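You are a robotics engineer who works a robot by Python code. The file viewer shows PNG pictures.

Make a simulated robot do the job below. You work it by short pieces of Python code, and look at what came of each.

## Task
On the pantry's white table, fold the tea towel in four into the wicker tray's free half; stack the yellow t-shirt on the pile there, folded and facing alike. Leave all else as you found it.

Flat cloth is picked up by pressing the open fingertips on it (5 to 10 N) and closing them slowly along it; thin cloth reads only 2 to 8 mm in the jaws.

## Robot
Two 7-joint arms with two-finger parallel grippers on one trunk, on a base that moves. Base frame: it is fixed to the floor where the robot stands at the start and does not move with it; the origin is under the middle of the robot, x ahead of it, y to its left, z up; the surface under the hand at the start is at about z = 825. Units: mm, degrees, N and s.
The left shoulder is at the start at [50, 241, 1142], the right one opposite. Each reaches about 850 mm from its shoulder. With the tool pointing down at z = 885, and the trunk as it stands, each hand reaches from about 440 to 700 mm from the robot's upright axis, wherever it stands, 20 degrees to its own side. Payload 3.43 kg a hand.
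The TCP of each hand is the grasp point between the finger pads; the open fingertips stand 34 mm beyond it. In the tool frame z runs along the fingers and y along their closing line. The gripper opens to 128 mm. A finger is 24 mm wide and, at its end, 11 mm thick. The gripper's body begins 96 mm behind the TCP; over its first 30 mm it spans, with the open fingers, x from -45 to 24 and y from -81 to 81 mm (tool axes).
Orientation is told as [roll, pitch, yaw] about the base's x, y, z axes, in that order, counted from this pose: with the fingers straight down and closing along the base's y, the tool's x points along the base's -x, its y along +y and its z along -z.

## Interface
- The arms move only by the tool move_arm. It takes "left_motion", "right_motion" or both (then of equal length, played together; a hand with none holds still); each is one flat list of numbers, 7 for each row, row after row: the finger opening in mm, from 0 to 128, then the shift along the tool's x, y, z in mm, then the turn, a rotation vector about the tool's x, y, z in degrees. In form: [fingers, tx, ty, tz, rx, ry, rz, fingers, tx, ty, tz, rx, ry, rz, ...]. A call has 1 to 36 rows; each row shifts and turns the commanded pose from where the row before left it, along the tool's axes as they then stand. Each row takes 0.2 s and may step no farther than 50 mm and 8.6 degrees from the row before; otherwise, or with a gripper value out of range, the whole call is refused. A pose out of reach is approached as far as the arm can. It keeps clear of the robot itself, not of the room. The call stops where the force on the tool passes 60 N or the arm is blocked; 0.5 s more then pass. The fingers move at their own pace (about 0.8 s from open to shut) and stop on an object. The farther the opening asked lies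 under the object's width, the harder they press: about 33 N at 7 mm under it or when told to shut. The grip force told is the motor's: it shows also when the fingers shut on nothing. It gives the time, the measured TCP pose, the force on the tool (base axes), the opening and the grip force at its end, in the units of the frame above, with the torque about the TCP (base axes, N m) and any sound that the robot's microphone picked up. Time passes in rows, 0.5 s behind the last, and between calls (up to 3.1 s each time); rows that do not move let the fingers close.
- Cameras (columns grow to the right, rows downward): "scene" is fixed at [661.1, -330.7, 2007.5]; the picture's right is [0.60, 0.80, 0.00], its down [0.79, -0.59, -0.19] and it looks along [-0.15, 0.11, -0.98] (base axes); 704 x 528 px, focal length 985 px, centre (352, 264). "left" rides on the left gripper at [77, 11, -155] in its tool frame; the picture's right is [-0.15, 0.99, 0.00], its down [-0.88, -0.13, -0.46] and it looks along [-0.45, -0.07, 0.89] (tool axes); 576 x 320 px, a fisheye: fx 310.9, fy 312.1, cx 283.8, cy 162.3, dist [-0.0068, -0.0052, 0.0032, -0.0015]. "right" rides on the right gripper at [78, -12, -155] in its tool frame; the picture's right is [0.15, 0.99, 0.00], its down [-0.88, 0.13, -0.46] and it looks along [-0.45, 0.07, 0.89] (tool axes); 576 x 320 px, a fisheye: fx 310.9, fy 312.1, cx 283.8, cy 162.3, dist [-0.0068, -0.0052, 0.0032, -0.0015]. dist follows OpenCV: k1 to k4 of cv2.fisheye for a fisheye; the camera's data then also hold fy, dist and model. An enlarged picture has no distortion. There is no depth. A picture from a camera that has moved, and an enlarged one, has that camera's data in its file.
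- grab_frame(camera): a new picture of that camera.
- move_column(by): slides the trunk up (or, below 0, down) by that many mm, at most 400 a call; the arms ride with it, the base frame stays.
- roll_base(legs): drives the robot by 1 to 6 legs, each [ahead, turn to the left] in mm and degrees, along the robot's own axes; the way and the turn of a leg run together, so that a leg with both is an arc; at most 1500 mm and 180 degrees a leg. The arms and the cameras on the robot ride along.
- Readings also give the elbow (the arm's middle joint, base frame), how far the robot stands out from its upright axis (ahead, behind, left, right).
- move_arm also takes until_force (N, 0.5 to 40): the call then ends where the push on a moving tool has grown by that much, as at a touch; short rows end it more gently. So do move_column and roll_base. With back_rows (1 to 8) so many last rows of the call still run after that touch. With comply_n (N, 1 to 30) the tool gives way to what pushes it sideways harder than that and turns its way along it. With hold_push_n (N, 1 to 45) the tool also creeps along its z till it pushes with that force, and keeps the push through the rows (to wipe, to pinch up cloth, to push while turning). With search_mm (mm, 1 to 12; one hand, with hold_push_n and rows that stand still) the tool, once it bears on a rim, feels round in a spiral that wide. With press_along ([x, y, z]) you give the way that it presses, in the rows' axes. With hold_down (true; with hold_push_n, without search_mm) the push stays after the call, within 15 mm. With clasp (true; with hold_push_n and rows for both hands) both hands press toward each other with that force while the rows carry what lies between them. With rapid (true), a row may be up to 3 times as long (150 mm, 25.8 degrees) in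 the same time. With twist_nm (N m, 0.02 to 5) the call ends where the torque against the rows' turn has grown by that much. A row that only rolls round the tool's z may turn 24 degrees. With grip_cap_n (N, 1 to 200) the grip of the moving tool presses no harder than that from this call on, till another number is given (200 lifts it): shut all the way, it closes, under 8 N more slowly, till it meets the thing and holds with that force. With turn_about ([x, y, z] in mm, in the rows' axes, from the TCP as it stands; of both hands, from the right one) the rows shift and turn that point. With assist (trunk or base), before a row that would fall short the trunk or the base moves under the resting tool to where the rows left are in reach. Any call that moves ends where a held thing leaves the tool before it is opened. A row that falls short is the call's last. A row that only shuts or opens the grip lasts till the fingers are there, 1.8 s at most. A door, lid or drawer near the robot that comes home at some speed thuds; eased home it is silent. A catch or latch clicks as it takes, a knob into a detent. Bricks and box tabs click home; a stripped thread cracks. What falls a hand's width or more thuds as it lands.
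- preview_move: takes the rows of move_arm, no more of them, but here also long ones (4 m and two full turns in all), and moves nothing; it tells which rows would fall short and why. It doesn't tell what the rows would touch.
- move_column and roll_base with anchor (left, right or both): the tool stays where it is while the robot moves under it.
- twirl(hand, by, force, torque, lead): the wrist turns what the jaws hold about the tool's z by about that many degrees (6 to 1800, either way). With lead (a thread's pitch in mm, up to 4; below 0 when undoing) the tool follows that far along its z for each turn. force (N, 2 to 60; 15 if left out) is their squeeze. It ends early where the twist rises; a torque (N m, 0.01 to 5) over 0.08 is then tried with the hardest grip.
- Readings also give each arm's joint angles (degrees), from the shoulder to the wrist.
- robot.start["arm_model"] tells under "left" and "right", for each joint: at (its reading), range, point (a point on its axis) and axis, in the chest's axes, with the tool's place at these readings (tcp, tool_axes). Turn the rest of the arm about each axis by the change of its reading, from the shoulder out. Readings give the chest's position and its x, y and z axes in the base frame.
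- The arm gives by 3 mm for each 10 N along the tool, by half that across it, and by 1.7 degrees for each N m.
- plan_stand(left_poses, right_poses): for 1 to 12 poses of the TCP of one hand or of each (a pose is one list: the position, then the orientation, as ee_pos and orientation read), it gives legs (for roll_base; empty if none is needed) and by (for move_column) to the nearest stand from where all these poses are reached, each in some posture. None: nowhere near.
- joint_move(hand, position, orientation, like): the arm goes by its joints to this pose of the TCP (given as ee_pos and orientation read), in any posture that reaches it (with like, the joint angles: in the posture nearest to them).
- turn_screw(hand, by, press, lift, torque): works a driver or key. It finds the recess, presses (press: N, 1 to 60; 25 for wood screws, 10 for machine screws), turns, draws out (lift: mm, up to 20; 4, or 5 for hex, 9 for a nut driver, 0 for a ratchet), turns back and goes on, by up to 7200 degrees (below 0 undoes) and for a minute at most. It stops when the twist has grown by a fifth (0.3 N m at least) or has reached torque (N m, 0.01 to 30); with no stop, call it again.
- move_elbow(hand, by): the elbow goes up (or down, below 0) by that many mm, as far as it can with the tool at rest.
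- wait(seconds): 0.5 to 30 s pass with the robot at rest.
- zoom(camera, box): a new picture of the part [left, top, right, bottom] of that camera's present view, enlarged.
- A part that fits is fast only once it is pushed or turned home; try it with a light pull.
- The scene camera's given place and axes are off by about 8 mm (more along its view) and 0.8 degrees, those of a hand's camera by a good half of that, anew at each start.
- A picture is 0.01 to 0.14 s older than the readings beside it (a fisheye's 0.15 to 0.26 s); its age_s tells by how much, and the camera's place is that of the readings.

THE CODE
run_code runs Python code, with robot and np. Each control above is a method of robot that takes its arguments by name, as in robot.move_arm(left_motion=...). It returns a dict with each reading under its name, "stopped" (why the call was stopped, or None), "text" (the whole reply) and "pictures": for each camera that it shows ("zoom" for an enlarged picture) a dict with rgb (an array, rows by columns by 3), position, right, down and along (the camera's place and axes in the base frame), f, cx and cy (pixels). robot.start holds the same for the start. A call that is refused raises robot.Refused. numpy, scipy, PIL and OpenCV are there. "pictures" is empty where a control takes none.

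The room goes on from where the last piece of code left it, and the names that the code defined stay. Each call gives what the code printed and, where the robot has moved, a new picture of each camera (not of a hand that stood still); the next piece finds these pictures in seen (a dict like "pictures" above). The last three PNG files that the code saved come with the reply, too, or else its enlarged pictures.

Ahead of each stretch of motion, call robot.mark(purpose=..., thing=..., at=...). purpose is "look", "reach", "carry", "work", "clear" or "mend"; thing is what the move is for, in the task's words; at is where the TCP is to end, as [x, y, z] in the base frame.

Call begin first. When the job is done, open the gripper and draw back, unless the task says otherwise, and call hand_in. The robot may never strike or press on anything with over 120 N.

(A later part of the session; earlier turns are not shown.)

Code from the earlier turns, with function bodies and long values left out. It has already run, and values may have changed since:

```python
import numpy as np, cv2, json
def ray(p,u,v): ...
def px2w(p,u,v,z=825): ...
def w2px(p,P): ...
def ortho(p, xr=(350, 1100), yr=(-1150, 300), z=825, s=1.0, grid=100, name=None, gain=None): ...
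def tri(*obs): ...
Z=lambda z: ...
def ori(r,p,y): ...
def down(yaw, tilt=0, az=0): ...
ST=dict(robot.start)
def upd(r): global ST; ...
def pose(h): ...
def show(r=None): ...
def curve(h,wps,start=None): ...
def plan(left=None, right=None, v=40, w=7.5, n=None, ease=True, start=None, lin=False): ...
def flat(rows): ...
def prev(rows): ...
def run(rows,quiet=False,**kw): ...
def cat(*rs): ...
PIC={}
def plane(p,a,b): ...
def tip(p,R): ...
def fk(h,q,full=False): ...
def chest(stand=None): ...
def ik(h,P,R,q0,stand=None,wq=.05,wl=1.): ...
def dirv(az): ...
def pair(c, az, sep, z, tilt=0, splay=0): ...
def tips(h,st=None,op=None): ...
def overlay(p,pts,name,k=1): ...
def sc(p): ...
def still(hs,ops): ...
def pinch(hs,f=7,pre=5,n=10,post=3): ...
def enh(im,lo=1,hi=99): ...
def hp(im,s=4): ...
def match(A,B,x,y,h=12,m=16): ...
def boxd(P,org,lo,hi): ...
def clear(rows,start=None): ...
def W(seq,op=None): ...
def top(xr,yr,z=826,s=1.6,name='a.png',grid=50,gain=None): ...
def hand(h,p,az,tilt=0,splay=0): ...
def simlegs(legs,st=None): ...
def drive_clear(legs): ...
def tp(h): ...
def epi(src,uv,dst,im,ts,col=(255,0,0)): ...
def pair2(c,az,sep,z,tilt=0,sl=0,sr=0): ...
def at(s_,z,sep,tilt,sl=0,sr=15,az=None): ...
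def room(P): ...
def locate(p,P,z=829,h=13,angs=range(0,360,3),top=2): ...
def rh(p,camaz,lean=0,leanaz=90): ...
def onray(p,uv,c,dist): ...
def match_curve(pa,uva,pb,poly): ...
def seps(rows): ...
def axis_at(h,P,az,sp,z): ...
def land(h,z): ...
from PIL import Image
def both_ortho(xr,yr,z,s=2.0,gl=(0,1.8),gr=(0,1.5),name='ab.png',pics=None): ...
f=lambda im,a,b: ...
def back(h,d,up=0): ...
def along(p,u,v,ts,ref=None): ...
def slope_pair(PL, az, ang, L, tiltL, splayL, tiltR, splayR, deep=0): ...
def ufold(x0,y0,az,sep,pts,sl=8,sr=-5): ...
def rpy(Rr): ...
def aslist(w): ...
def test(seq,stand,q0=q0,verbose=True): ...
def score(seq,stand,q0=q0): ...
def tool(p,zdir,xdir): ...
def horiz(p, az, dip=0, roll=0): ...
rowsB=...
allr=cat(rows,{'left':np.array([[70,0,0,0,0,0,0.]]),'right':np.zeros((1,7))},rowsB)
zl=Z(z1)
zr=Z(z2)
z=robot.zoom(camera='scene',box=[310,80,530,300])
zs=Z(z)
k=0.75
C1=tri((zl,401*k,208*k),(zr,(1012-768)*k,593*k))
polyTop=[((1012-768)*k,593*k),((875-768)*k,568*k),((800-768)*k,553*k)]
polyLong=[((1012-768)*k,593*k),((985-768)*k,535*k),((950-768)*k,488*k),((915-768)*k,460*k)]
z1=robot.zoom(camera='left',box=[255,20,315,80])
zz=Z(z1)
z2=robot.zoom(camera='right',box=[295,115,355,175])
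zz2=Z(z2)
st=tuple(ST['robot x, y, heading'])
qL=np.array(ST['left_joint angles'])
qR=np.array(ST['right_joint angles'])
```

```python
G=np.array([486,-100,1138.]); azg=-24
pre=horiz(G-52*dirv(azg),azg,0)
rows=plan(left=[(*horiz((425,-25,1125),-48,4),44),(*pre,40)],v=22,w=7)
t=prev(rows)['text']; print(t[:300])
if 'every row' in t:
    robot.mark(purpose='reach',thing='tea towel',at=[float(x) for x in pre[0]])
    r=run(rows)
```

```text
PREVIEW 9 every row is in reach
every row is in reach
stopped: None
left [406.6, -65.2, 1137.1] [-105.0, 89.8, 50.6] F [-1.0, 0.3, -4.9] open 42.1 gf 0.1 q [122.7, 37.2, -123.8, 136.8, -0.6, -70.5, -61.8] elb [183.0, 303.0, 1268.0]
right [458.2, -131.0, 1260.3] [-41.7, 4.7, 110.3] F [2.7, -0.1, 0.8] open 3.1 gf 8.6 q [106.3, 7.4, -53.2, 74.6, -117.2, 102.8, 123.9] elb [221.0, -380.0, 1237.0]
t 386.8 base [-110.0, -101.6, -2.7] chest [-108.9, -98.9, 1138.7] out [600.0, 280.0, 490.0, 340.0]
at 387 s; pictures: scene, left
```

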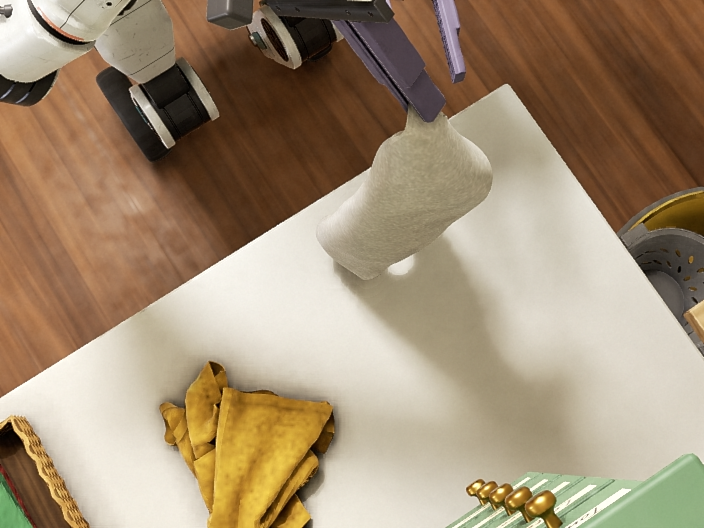

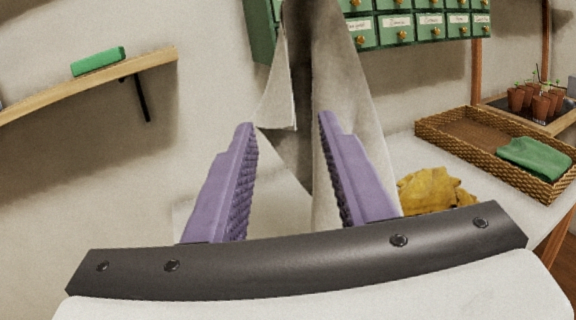

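```python
z1=robot.zoom(camera='left',box=[220,10,380,170]); zl=Z(z1)
z2=robot.zoom(camera='right',box=[270,50,430,210]); zr=Z(z2)
Image.fromarray(np.hstack([f(zl['rgb'],30,1.5),f(zr['rgb'],30,1.4)])).save('c.png')
```

```text
at 387 s; pictures: c.png
```

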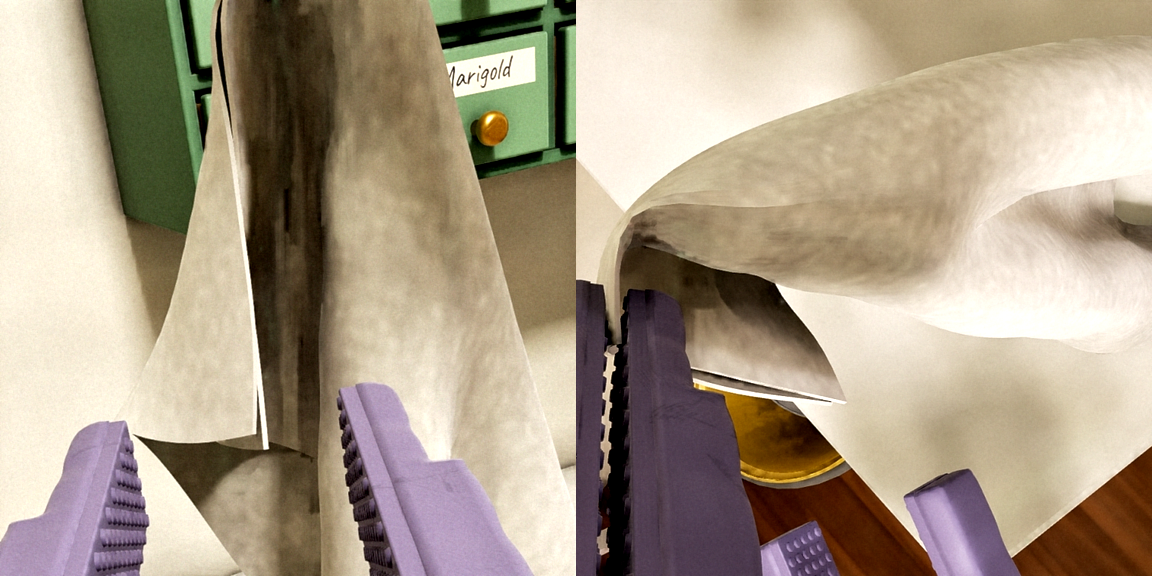

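```python
c1=tri((zl,266,448),(zr,846-576,402)); c2=tri((zl,256,433),(zr,830-576,402)); print(c1,c2)
polyLong=[(846-576,402),(828-576,360),(805-576,325),(778-576,285)]
for uv in [(220,441),(180,442),(140,438)]: print(match_curve(zl,uv,zr,polyLong))
polyTop=[(846-576,402),(695-576,378),(620-576,365)]
for uv in [(257,360),(245,250)]: print(match_curve(zl,uv,zr,polyTop))
print(tp('left'))
PL,RL=pose('left'); print(RL.inv().apply(c1[0]-tp('left')))
print(tips('left').round())
```

```text
(array([ 461.1,  -96.8, 1130.9]), [1.2, 1.2]) (array([ 463.5,  -95.4, 1134.6]), [1.7, 1.7])
(array([ 499.2, -101.3, 1119.9]), 0.0, array([213., 301.]))
(array([ 509.5,  -97. , 1116.2]), 4.1, array([202., 285.]))
(array([ 512.4,  -91.5, 1116.1]), 9.5, array([203., 286.]))
(array([ 464.1, -100.1, 1150.1]), 0.0, array([241., 397.]))
(array([ 469.7, -103.4, 1173.5]), 0.0, array([188., 389.]))
[ 437.56321044  -79.24559204 1137.1307172 ]
[-6.23547762  6.28437673 28.68074208]
[[ 446.  -60. 1125.]
 [ 446.  -60. 1149.]
 [ 451.  -50. 1149.]
 [ 451.  -50. 1125.]
 [ 429.  -98. 1125.]
 [ 429.  -98. 1149.]
 [ 424. -108. 1149.]
 [ 424. -108. 1125.]]
at 387 s; pictures: none, as the robot has not moved
```

```python
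G=np.array([488,-101,1139.]); gp=horiz(G,-22,0)
rows=plan(left=[(*gp,34)],v=14)
rows=cat(rows,still(['left'],[0,0,0]))
robot.mark(purpose='reach',thing='tea towel',at=[float(x) for x in gp[0]])
r=run(rows)
z1=robot.zoom(camera='left',box=[220,30,380,190]); zl=Z(z1)
z2=robot.zoom(camera='right',box=[270,50,430,210]); zr=Z(z2)
Image.fromarray(np.hstack([f(zl['rgb'],30,1.5),f(zr['rgb'],30,1.4)])).save('c.png')
```

```text
stopped: None
left [457.2, -88.0, 1139.5] [120.2, 89.8, -81.7] F [-1.4, -0.3, -6.3] open 2.7 gf 33.0 q [119.5, 30.7, -121.1, 124.9, 2.2, -67.7, -61.7] elb [204.0, 271.0, 1265.0]
right [458.3, -130.7, 1260.1] [-41.6, 4.7, 110.3] F [1.3, -0.4, 0.9] open 3.1 gf 8.4 q [106.3, 7.4, -53.2, 74.6, -117.2, 102.7, 123.9] elb [221.0, -380.0, 1237.0]
t 389.9 base [-109.9, -101.6, -2.7] chest [-108.9, -98.6, 1138.7] out [600.0, 280.0, 450.0, 340.0]
at 391 s; pictures: scene, left, c.png
```

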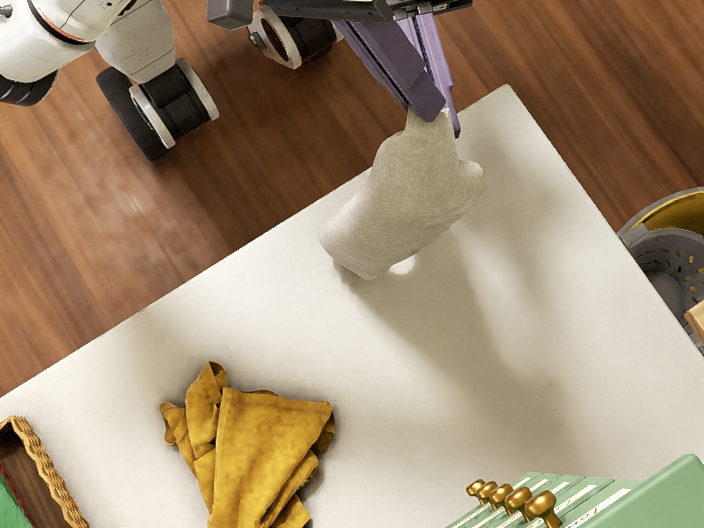

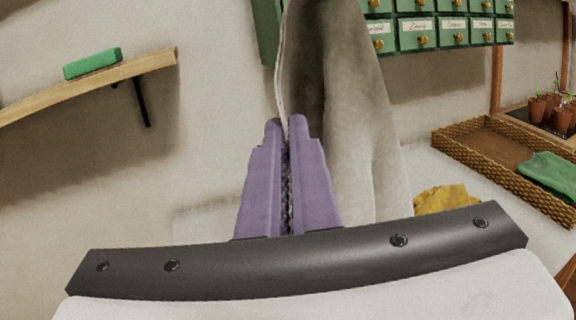

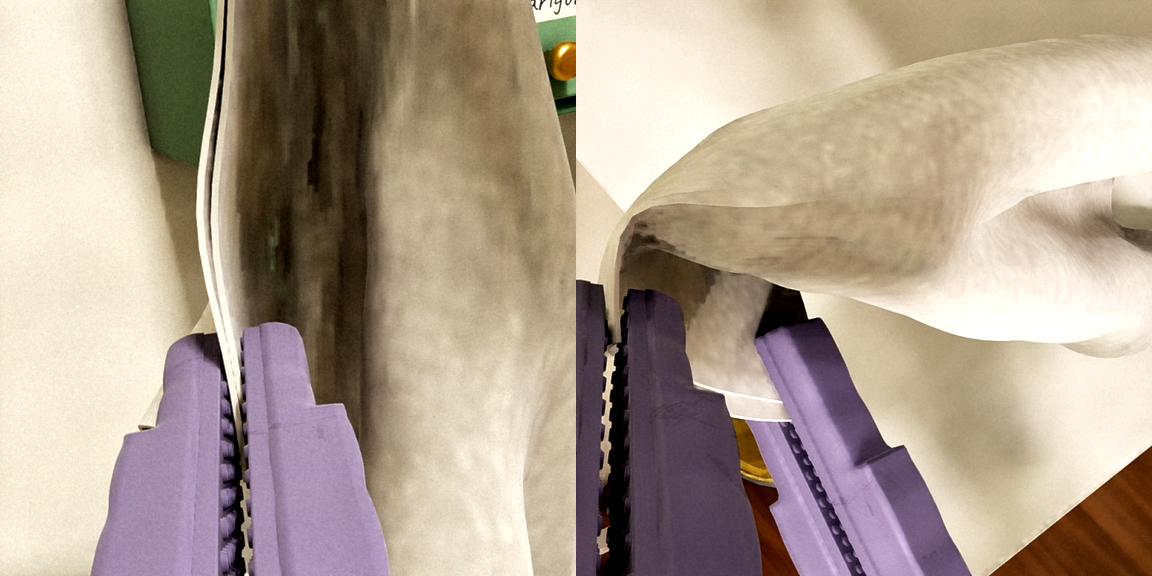

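```python
Lp=[np.array(p,float) for p in [(480,-85,1160),(470,-70,1200),(462,-60,1240)]]
Ls=[horiz(Lp[0],-58,8),horiz(Lp[1],-78,32),hand('left',Lp[2],-4,32,28)]
Rd=[(8,-40,88),(4,-73,62),(-5,-95,12)]
Rs=[rh(p+np.array(d),-72,42,15) for p,d in zip(Lp,Rd)]
rows=plan(left=[(*w,0) for w in Ls],right=[(*w,0) for w in Rs],v=22,w=7)
t=prev(rows)['text']; print(t[:300]); print(seps(rows))
R4=rh(Lp[2]+np.array([-25,-150,25]),-80,45,35)
R5=tool((425,-235,1200),(0.35,0.6,-0.55),(0.55,-0.2,0.6))
R6=horiz((432,-195,1135),76,6)
rowsB=plan(left=[(*Ls[-1],0)],right=[(*R4,56),(*R5,56),(*R6,56)],v=26,w=8,start={'left':Ls[-1],'right':Rs[-1]})
rowsB['right'][:,0]=56
print(len(rows['left']),len(rowsB['left']))
allr=cat(rows,{'left':np.zeros((1,7)),'right':np.array([[56,0,0,0,0,0,0.]])},rowsB)
print(len(allr['left']))
try: print(prev(allr)['text'][:400])
except Exception as e: print(e)
```

```text
PREVIEW 18 every row is in reach
every row is in reach
[110. 111. 112. 112. 111. 109. 109. 108. 108. 108. 106. 105. 104. 104.
 104. 104. 104. 104.]
Traceback (most recent call last):
  File "code161", line 10, in <module>
    rowsB=plan(left=[(*Ls[-1],0)],right=[(*R4,56),(*R5,56),(*R6,56)],v=26,w=8,start={'left':Ls[-1],'right':Rs[-1]})
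  File "code6", line 34, in plan
    assert len(P)==m
           ^^^^^^^^^
AssertionError
at 391 s; pictures: scene
```

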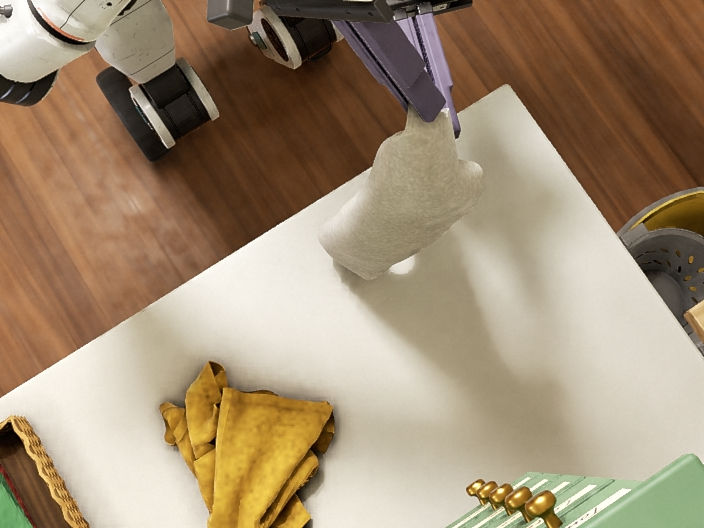

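```python
robot.mark(purpose='work',thing='tea towel',at=[float(x) for x in Ls[-1][0]])
r=run(rows)
z=robot.zoom(camera='scene',box=[300,40,560,300]); zs=Z(z); Image.fromarray(f(zs['rgb'],50,1.4)).save('a.png')
```

```text
stopped: None
left [447.3, -43.7, 1264.6] [-35.2, 23.4, 70.6] F [3.6, -2.3, -3.1] open 2.7 gf 32.5 q [147.5, 27.7, -123.3, 78.0, -37.7, 59.6, -60.3] elb [120.0, 261.0, 1370.9]
right [434.6, -159.8, 1277.5] [-42.2, 1.8, 107.5] F [2.1, 2.0, 2.7] open 3.1 gf 8.6 q [110.9, 14.8, -57.1, 80.4, -108.3, 102.0, 130.6] elb [206.0, -418.0, 1257.0]
t 394.6 base [-110.0, -101.6, -2.7] chest [-108.8, -98.5, 1138.9] out [580.0, 280.0, 440.0, 380.0]
at 396 s; pictures: scene, right, left, a.png
```

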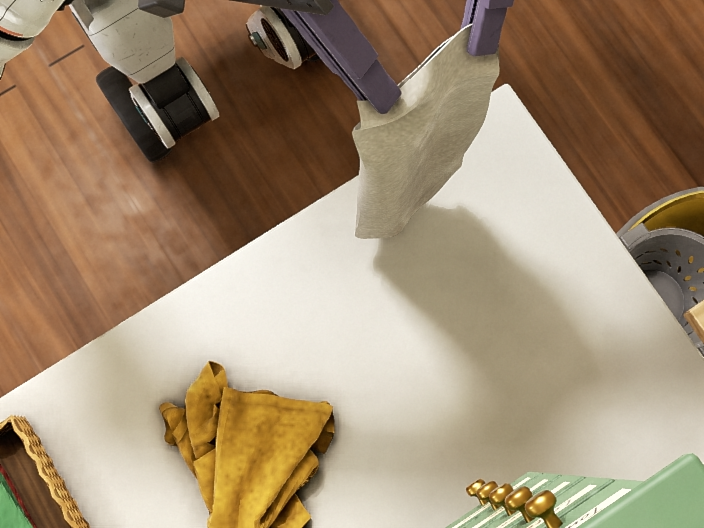

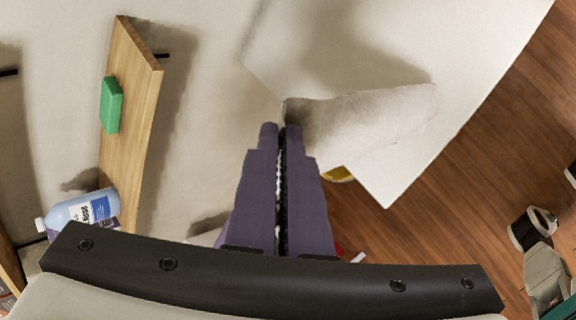

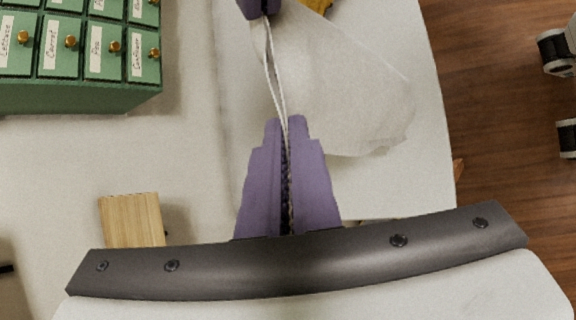

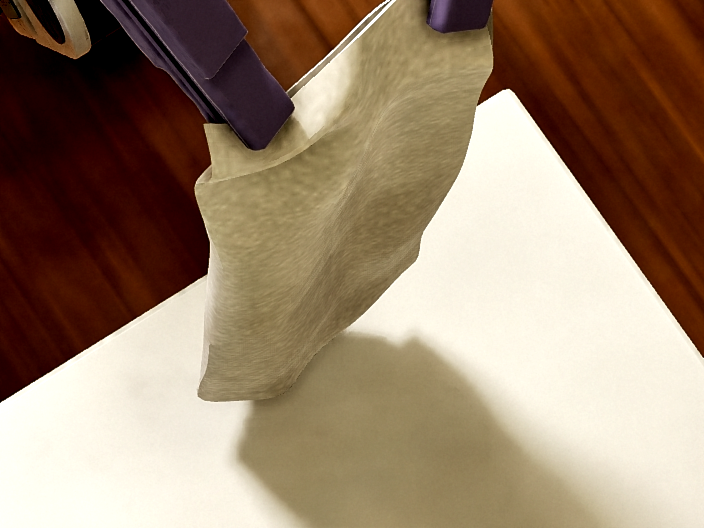

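```python
z=robot.zoom(camera='scene',box=[340,10,520,145]); zs=Z(z); Image.fromarray(f(zs['rgb'],30,1.5)).save('a.png')
z1=robot.zoom(camera='left',box=[235,0,430,180]); zl=Z(z1)
z2=robot.zoom(camera='right',box=[265,50,450,200]); zr=Z(z2)
Image.fromarray(np.hstack([f(zl['rgb'],90,2.4),f(zr['rgb'],70,1.9)])).resize((1536,768),Image.LANCZOS).save('c.png')
print(tp('left'),tp('right'))
```

```text
[ 462.12089383  -60.61737938 1239.10209065] [ 456.6193692  -153.68686755 1252.32507217]
at 396 s; pictures: a.png, c.png
```

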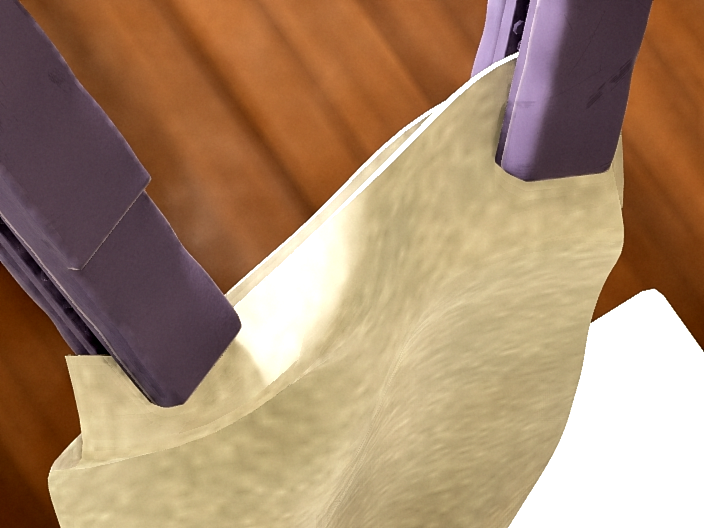

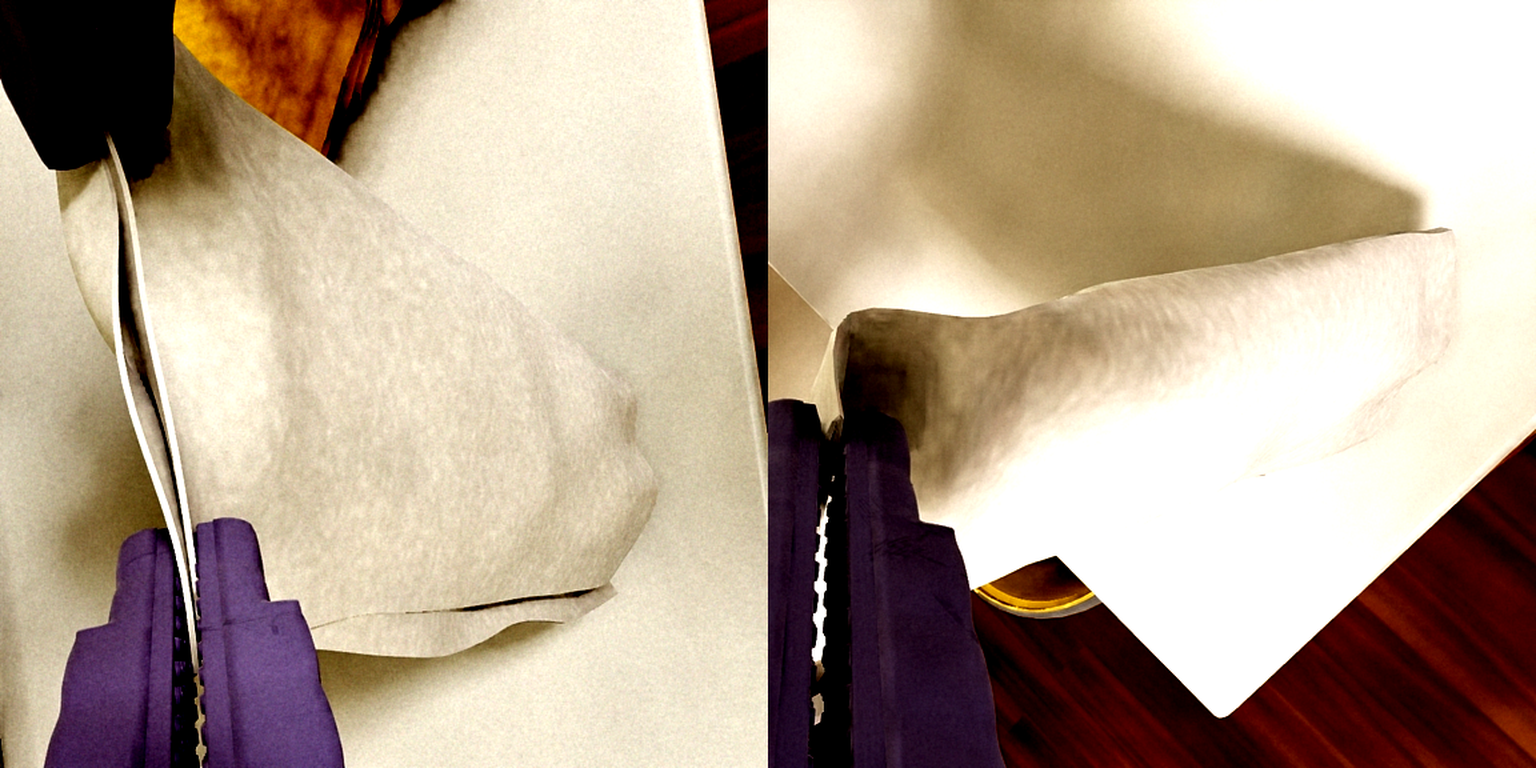

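```python
def xe(y): return 406+0.07*y
D4=dirv(-4); N4=dirv(86); O4=np.array([xe(-105),-105,0.])
def tw(s,z,tilt,sep=97,sl=16,camaz=-74,lz=12):
    c=O4+D4*s+np.array([0,0,z])
    return {'left':hand('left',c+N4*sep/2,-4,tilt,sl),'right':rh(c-N4*sep/2,camaz,np.hypot(tilt,10),-4+np.degrees(np.arctan2(10,tilt)))}
seqA=[tw(-40,1225,22),tw(-45,1160,22),tw(85,1100,34),tw(225,1015,46)]
seqB=[tw(245,960,48),tw(180,915,46),tw(80,875,44),tw(-6,842,42)]
rows=plan(**W(seqA,0),v=22,w=5); print(len(rows['left']),prev(rows)['text'][:500]); print(seps(rows))
st=tuple(ST['robot x, y, heading']); qq={h:np.array(ST[h+'_joint angles']) for h in ('left','right')}
test(seqA+seqB,st,qq)
```

```text
PREVIEW 23 every row is in reach
23 every row is in reach
[102. 102. 101. 102. 102. 102. 102. 102. 102. 102. 102. 102. 102. 102.
 102. 102. 102. 102. 102. 102. 102. 102. 102.]
left [ 156.   26. -120.   88.  -40.   74.  -44.] 0.0 elb [  84.  253. 1397.] wr [ 270.   27. 1466.] wr-axis 401
left [ 153.   31. -121.  100.  -47.   65.  -38.] 0.0 elb [  94.  274. 1381.] wr [ 265.   28. 1401.] wr-axis 397
left [ 140.   25. -128.   93.  -63.   46.  -39.] 0.0 elb [ 151.  246. 1353.] wr [ 347.   22. 1315.] wr-axis 473
left [ 119.   17. -130.   74.  -81.   28.  -38.] 0.1 elb [ 224.  201. 1276.] wr [ 446.   15. 1195.] wr-axis 568
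left [ 111.   16. -130.   70.  -94.   24.  -31.] 0.1 elb [ 242.  194. 1236.] wr [ 459.   14. 1134.] wr-axis 581
left [ 108.   24. -125.   88. -120.   30.   -8.] 0.2 elb [ 235.  236. 1219.] wr [ 401.   18. 1095.] wr-axis 525
left [ 103.   33. -122.  110. -140.   43.    9.] 0.1 elb [ 222.  281. 1194.] wr [ 307.   25. 1062.] wr-axis 436
left [  97.   38. -121.  125. -151.   55.   18.] 0.1 elb [ 214.  301. 1164.] wr [ 228.   30. 1035.] wr-axis 363
right [121.  17. -68.  82. -81. 107. 142.] 0.0 elb [ 180. -428. 1304.] wr [ 252. -189. 1471.] wr-axis 372
right [118.  22. -74.  95. -81.  99. 148.] 0.0 elb [ 181. -456. 1285.] wr [ 247. -189. 1406.] wr-axis 368
right [ 110.   22.  -83.   89. -100.   83.  140.] 0.0 elb [ 201. -455. 1242.] wr [ 327. -193. 1320.] wr-axis 446
right [  98.   16.  -92.   71. -119.   60.  136.] 0.0 elb [ 226. -423. 1183.] wr [ 424. -197. 1199.] wr-axis 542
right [  92.   14.  -95.   67. -125.   54.  139.] 0.0 elb [ 231. -416. 1152.] wr [ 438. -198. 1137.] wr-axis 556
right [  89.   20.  -97.   85. -133.   59.  151.] 0.0 elb [ 222. -448. 1136.] wr [ 379. -194. 1099.] wr-axis 498
right [  79.   26.  -91.  106. -145.   73.  160.] 0.1 elb [ 204. -477. 1085.] wr [ 286. -188. 1066.] wr-axis 405
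right [  67.   28.  -88.  120. -154.   85.  164.] 0.1 elb [ 184. -483. 1030.] wr [ 207. -183. 1039.] wr-axis 327
at 396 s; pictures: scene
```

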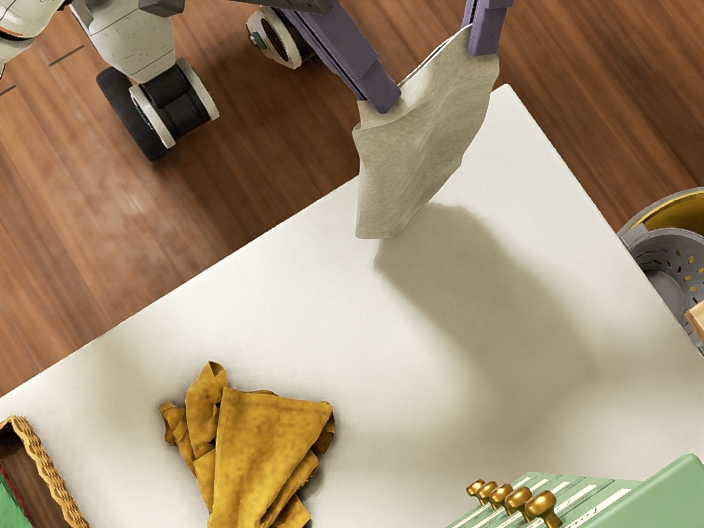

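```python
def tw(s,z,tilt,ds=0,dz=12,sep=96,sl=16,camaz=-71):
    c=O4+D4*s+np.array([0,0,z])
    return {'left':hand('left',c+N4*sep/2,-4,tilt,sl),'right':rh(c-N4*sep/2+D4*ds+np.array([0,0,dz]),camaz,np.hypot(tilt,10),-4+np.degrees(np.arctan2(10,tilt)))}
seqA=[tw(-38,1228,24),tw(-45,1165,22),tw(80,1105,34,5,11),tw(215,1020,46,8,9)]
rows=plan(**W(seqA,0),v=22,w=5); t=prev(rows)['text']; print(t[:100], clear(rows))
if 'every row' in t:
    robot.mark(purpose='work',thing='tea towel',at=[float(x) for x in seqA[-1]['left'][0]])
    r=run(rows)
    zp=top((330,680),(-260,40),825,2.4,'t.png')
```

```text
PREVIEW 23 every row is in reach
CLEAR {'left': (153, 22, 'body low', 1047), 'right': (164, 22, 'body low', 1058)}
every row is in reach {'left': (153, 22, 'body low', 1047), 'right': (164, 22, 'body low', 1058)}
stopped: None
left [593.7, -62.1, 1042.5] [-47.2, 11.1, 74.2] F [0.3, -2.3, -5.1] open 2.7 gf 32.8 q [119.2, 19.4, -126.9, 77.1, -86.4, 31.0, -34.4] elb [223.0, 214.0, 1273.0]
right [592.7, -173.9, 1051.3] [-46.4, 7.8, 105.5] F [0.6, 2.0, 3.3] open 3.1 gf 8.6 q [99.4, 16.2, -91.2, 71.4, -117.2, 62.0, 131.5] elb [225.0, -424.0, 1188.0]
t 401.0 base [-109.9, -101.6, -2.7] chest [-108.8, -98.6, 1138.3] out [740.0, 280.0, 400.0, 370.0]
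at 402 s; pictures: scene, right, left, t.png
```

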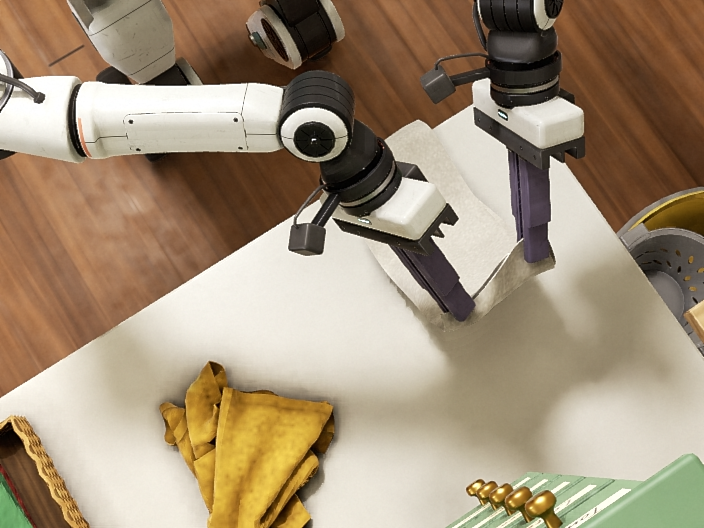

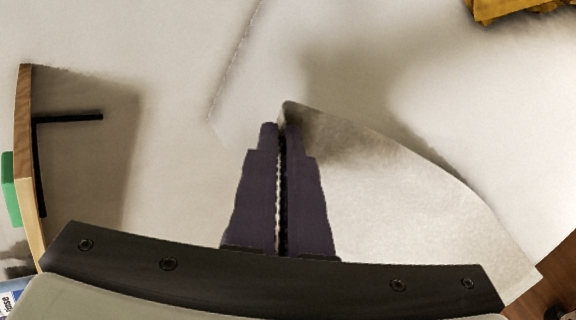

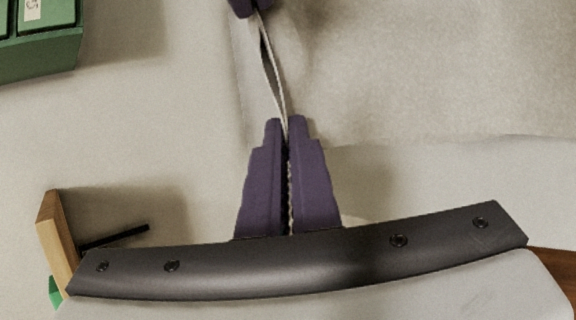

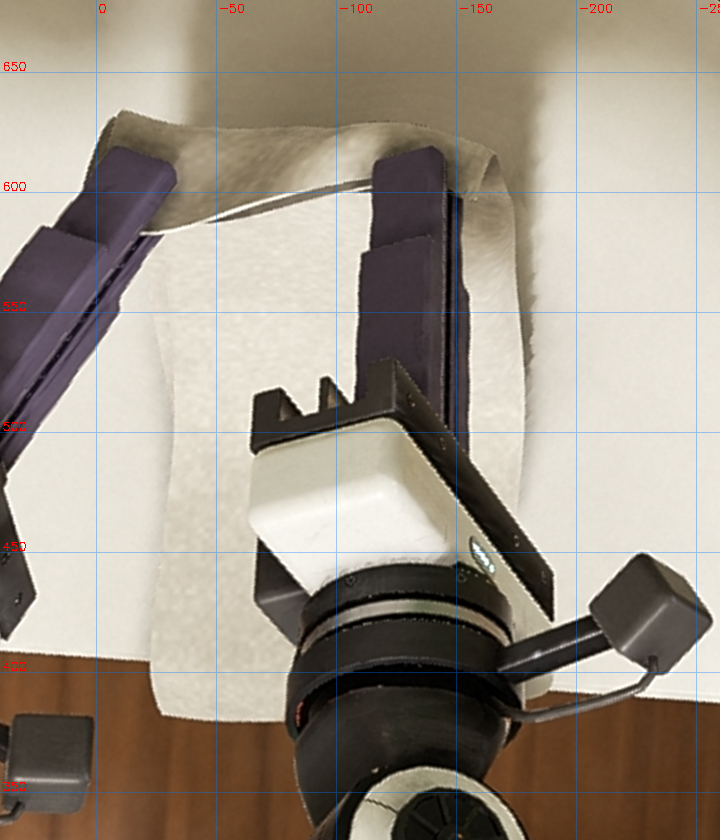

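```python
z=robot.zoom(camera='scene',box=[370,95,470,170]); zs=Z(z); Image.fromarray(f(zs['rgb'],60,1.4)).save('a.png')
z2=robot.zoom(camera='right',box=[460,200,576,316]); zr=Z(z2)
z1=robot.zoom(camera='left',box=[420,90,576,246]); zl=Z(z1)
Image.fromarray(np.hstack([f(zl['rgb'],100,3.0),f(zr['rgb'],40,1.3)])).save('c.png')
```

```text
at 402 s; pictures: a.png, c.png
```

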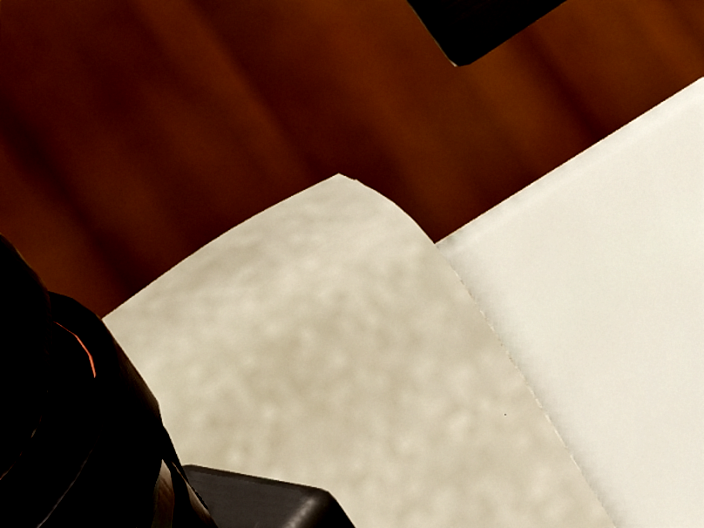

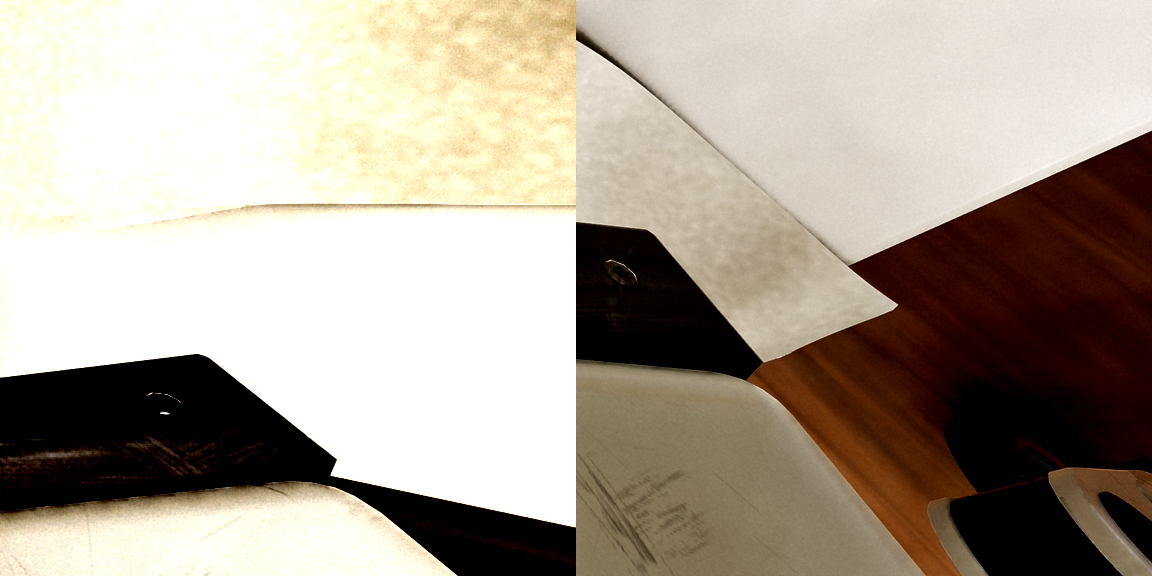

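```python
print(px2w(zr,897-576,306,824),px2w(zr,850-576,265,825), px2w(sc(zs),339,174,812), px2w(sc(zs),437,244,825))
seqB=[tw(213,965,47,0,12),tw(170,918,46,-8,8),tw(90,882,44,-11,4),tw(22,858,42,-12,1)]
rows=plan(**W(seqB,0),v=17,w=5); t=prev(rows)['text']; print(t[:100])
if 'every row' in t:
    robot.mark(purpose='work',thing='tea towel',at=[float(x) for x in seqB[-1]['left'][0]])
    r=run(rows)
    zp=top((330,680),(-260,40),828,2.4,'t.png')
```

```text
[ 374.46760666 -164.7568878   824.        ] [ 393.13021393 -166.59230579  825.        ] [380.92423666 -24.75132031 812.        ] [404.8297199  -22.22229651 825.        ]
PREVIEW 19 every row is in reach
every row is in reach
stopped: None
left [402.9, -46.8, 883.5] [-43.2, 11.9, 75.0] F [0.7, -0.4, -4.6] open 2.7 gf 33.5 q [103.3, 35.8, -122.7, 121.3, -145.3, 49.7, 16.0] elb [218.0, 295.0, 1188.0]
right [382.8, -157.5, 884.3] [-42.6, 6.5, 106.6] F [1.9, 1.0, 2.3] open 3.1 gf 8.5 q [79.6, 27.9, -95.6, 119.0, -146.2, 79.6, 166.0] elb [201.0, -483.0, 1085.0]
t 405.9 base [-109.9, -101.6, -2.7] chest [-108.9, -98.6, 1138.4] out [540.0, 280.0, 480.0, 430.0]
at 406 s; pictures: scene, right, left, t.png
```

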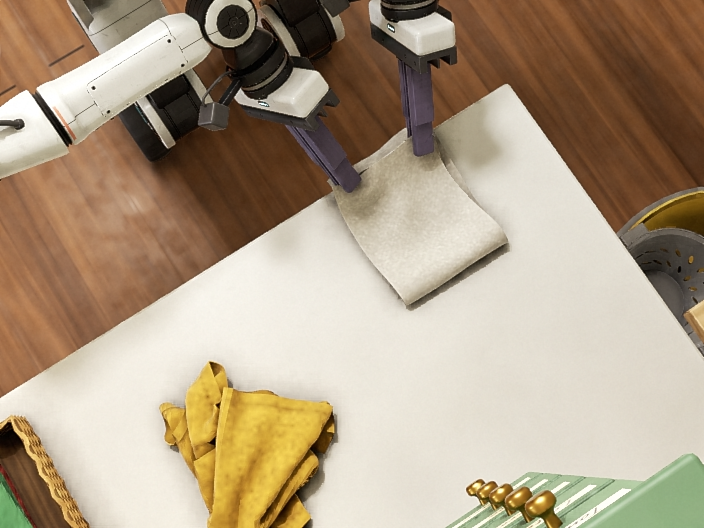

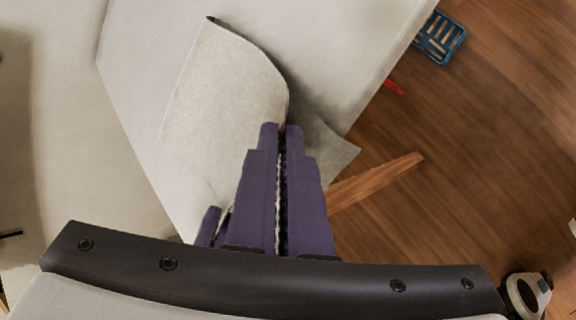

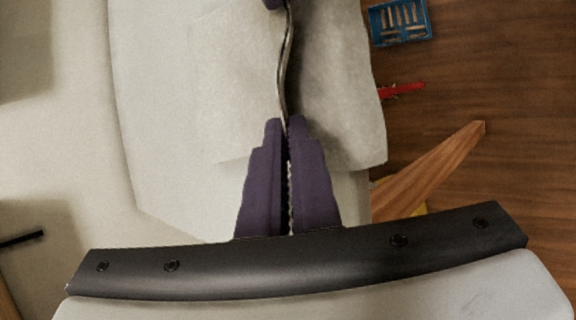

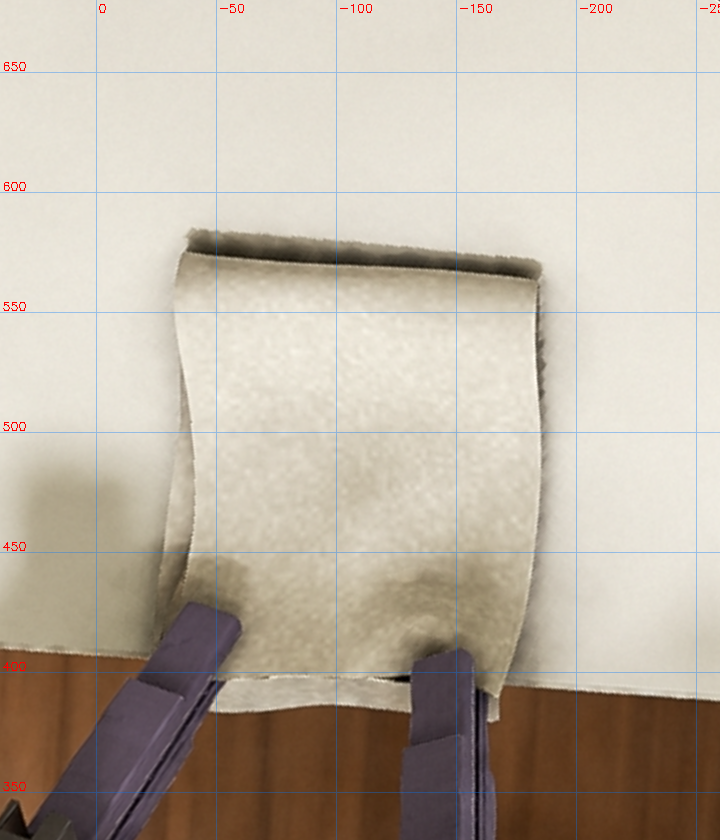

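```python
def sz(y,s,z): return np.array([xe(y),y,0.])+D4*s+np.array([0,0,z])
def lowtip(h,T,tilt,splay,w,az=-4):
    # pose whose LOWER finger's inner tip point is T, at opening w
    P,Rr=hand(h,T,az,tilt,splay); c=Rr.apply([0,1,0]); c=c if c[2]>0 else -c
    return (P+c*w/2,Rr)
st=tuple(ST['robot x, y, heading']); qq={'left':np.array(ST['left_joint angles']),'right':np.array([89.,41,-112,128,-149,69,11])}
for dz in (0,120):
  for tl,sp in [(48,18),(48,28),(55,28),(65,20),(65,30)]:
    out=[]
    for h,y in (('left',-42),('right',-149)):
        w=lowtip(h,sz(y,-45,785+dz),tl,sp,90 if tl<60 else 66); q,e,el,wr=ik(h,*w,qq[h],st); out+= [q,round(e,1)]
    print(dz,tl,sp,*out)
print(px2w(seen['left'],385,160,815),px2w(seen['left'],370,172,825),px2w(seen['right'],360,149,823))
```

```text
0 48 18 [  53.   49.  -82.  127. -164.   61.  -10.] 3.9 [  95.   24. -127.  124. -164.   64.   36.] 2.5
0 48 28 [  59.   56.  -90.  125. -164.   40.   -8.] 0.6 [  33.   39.  -62.  123. -164.   58.  -26.] 2.9
0 55 28 [  16.   47.  -46.  127. -164.   44.  -39.] 1.0 [  -8.   -2.  -16.  125. -164.   61.  -92.] 8.2
0 65 20 [ -20.   -5.  -10.  128. -164.   46. -106.] 1.0 [ 103.   -7. -147.  124. -164.   85.   68.] 28.2
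0 65 30 [  -7.   35.  -27.  125. -164.   32.  -65.] 0.6 [ -16.    1.  -19.  124. -164.   42.  -97.] 0.9
120 48 18 [ 112.   45. -121.  136. -145.   55.   15.] 0.0 [  96.   34. -103.  131. -144.   72.   14.] 0.0
120 48 28 [ 109.   55. -121.  134. -148.   39.    6.] 0.1 [  93.   44. -103.  133. -148.   56.    9.] 0.0
120 55 28 [  97.   59. -113.  138. -161.   45.    7.] 0.2 [  88.   44. -103.  136. -161.   61.   11.] 0.2
120 65 20 [  -3.    6.  -13.  142. -164.   71.  -86.] 12.8 [ 130.   -7. -147.  138. -164.   75.   78.] 5.5
120 65 30 [  20.   53.  -41.  140. -164.   48.  -36.] 1.0 [  -4.   -2.  -17.  138. -164.   68.  -91.] 9.9
[377.71899421 -29.79424014 815.        ] [385.16754273 -24.14985574 825.        ] [ 370.32218886 -167.7440129   823.        ]
at 406 s; pictures: none, as the robot has not moved
```

```python
for bx,dz in [(-220,0),(-300,0),(-220,120),(-300,120)]:
  for tl,sp in [(48,18),(55,18),(65,18),(72,18)]:
    out=[]
    for h,y in (('left',-42),('right',-149)):
        w=lowtip(h,sz(y,-45,785+dz),tl,sp,90 if tl<60 else 66); q,e,el,wr=ik(h,*w,qq[h],(bx,-96,-2.7)); out+= [q,round(e,1)]
    print(bx,dz,tl,sp,*out)
```

```text
-220 0 48 18 [  89.   37. -118.  105. -158.   39.   11.] 0.1 [  83.   28. -109.  102. -157.   50.   10.] 0.1
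-220 0 55 18 [  45.   40.  -66.  108. -164.   50.  -26.] 3.2 [  90.   24. -121.  105. -164.   53.   24.] 9.0
-220 0 65 18 [   0.  -11.   -4.  110. -164.   48. -110.] 3.2 [ 104.   -1. -147.  105. -164.   64.   59.] 27.3
-220 0 72 18 [  -3.   -3.  -10.  109. -164.   35. -104.] 0.9 [ 101.   -4. -147.  105. -164.   74.   59.] 37.0
-300 0 48 18 [  93.   28. -123.   85. -147.   25.    6.] 0.1 [  84.   21. -109.   82. -146.   38.    0.] 0.1
-300 0 55 18 [  82.   34. -111.   90. -164.   32.    7.] 0.2 [  80.   23. -108.   86. -163.   42.   10.] 0.2
-300 0 65 18 [  18.    9.  -20.   93. -164.   40.  -83.] 2.9 [ 102.   -0. -147.   88. -164.   49.   54.] 25.1
-300 0 72 18 [  13.    4.  -15.   92. -164.   31.  -93.] 1.1 [  99.   -3. -147.   88. -164.   58.   54.] 36.6
-220 120 48 18 [ 112.   38. -123.  112. -136.   39.    4.] 0.1 [  96.   31. -103.  109. -138.   56.    1.] 0.1
-220 120 55 18 [ 105.   41. -119.  117. -152.   45.   10.] 0.1 [  95.   32. -105.  114. -151.   59.    8.] 0.0
-220 120 65 18 [  44.   42.  -55.  122. -164.   59.  -32.] 7.0 [ 114.   17. -134.  118. -164.   60.   43.] 7.8
-220 120 72 18 [   5.  -13.   -3.  123. -164.   59. -110.] 9.8 [ 122.   -1. -147.  119. -164.   68.   64.] 16.6
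-300 120 48 18 [ 110.   30. -125.   92. -122.   28.  -10.] 0.2 [  95.   25. -102.   89. -129.   47.  -12.] 0.1
-300 120 55 18 [ 107.   33. -123.   98. -144.   32.    6.] 0.1 [  94.   26. -105.   95. -144.   47.   -1.] 0.1
-300 120 65 18 [  75.   42.  -89.  104. -164.   44.   -9.] 1.0 [  96.   25. -114.  101. -164.   51.   18.] 3.9
-300 120 72 18 [  24.   12.  -21.  106. -164.   50.  -78.] 6.0 [ 118.    1. -147.  102. -164.   54.   58.] 18.6
at 406 s; pictures: none, as the robot has not moved
```

```python
O4=np.array([xe(-96),-96,0.])
e=tw(-2,841,42,-7,0)
def openat(w0,w,shift=(0,0,0)):
    P,Rr=w0; c=Rr.apply([0,1,0]); c=c if c[2]>0 else -c
    return (P+c*w/2+np.array(shift),Rr)
rows1=plan(**W([e],0),v=10,w=4)
e2={h:openat(e[h],34) for h in e}
e3={h:openat(e[h],40,-42*D4+np.array([0,0,-2])) for h in e}
rows2=plan(**W([e2,e3],36),v=11,w=4,start=e)
for h in e: rows2[h][:,0]=36; rows1[h][-1,0]=36
rows=cat(rows1,rows2); t=prev(rows)['text']; print(t[:300], len(rows1['left']), np.round(rows2['left'],1))
if 'every row' in t:
    robot.mark(purpose='work',thing='tea towel',at=[float(x) for x in e['left'][0]])
    r=run(rows)
    zp=top((330,620),(-220,10),830,3,'t.png')
```

```text
PREVIEW 12 every row is in reach
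every row is in reach 5 [[36.  -0.1 -6.2  0.5  0.   0.   0. ]
 [36.   0.1 -9.3 -0.3  0.   0.   0. ]
 [36.   0.2 -0.9 -0.7  0.   0.   0. ]
 [36.   1.   3.9 -3.4  0.   0.   0. ]
 [36.   2.1  8.3 -7.2  0.   0.   0. ]
 [36.   2.5 10.3 -8.9  0.   0.   0. ]
 [36.   1.6  6.5 -5.6  0.   0.   0. ]]
stopped: None
left [352.2, -34.8, 876.9] [-42.9, 11.6, 75.1] F [1.2, 1.0, -4.4] open 35.9 gf 0.1 q [102.0, 39.0, -124.0, 131.5, -151.4, 56.7, 20.9] elb [210.0, 310.0, 1180.0]
right [336.1, -138.6, 876.2] [-43.0, 6.8, 106.1] F [2.9, -1.7, 2.7] open 35.9 gf 0.1 q [73.1, 23.9, -93.8, 124.9, -152.1, 90.0, 169.7] elb [202.0, -463.0, 1053.0]
t 408.9 base [-109.9, -101.6, -2.7] chest [-109.0, -98.6, 1138.9] out [500.0, 280.0, 490.0, 400.0]
at 409 s; pictures: scene, right, left, t.png
```

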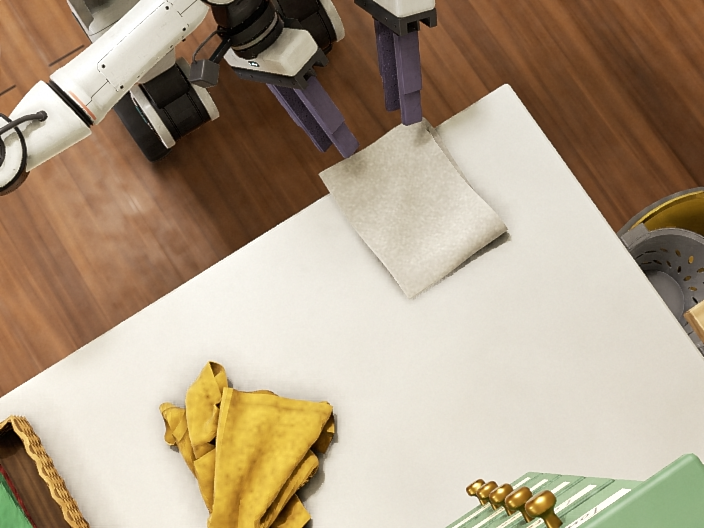

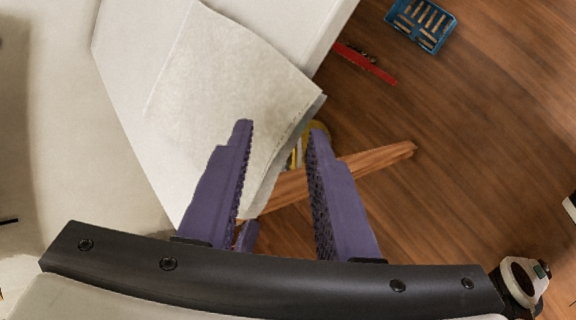

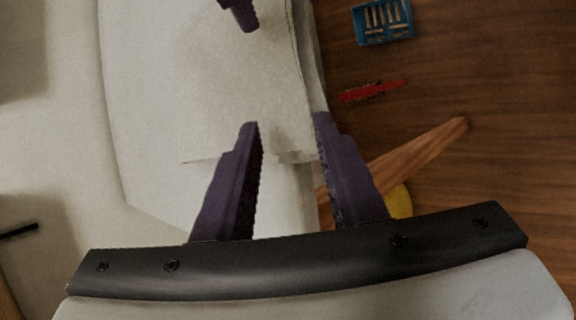

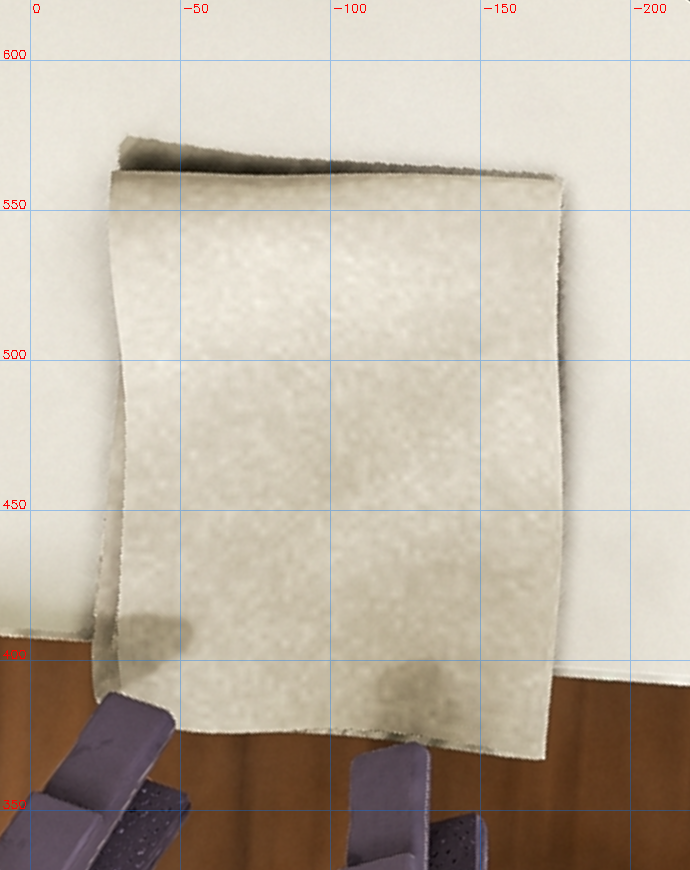

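```python
z1=robot.zoom(camera='left',box=[220,0,380,180]); zl=Z(z1)
z2=robot.zoom(camera='right',box=[210,60,370,230]); zr=Z(z2)
Image.fromarray(np.hstack([f(zl['rgb'],50,2.2),f(zr['rgb'],60,1.7)])).resize((1536,768),Image.LANCZOS).save('c.png')
PIC['q4s']=seen['scene']
```

```text
at 409 s; pictures: c.png
```

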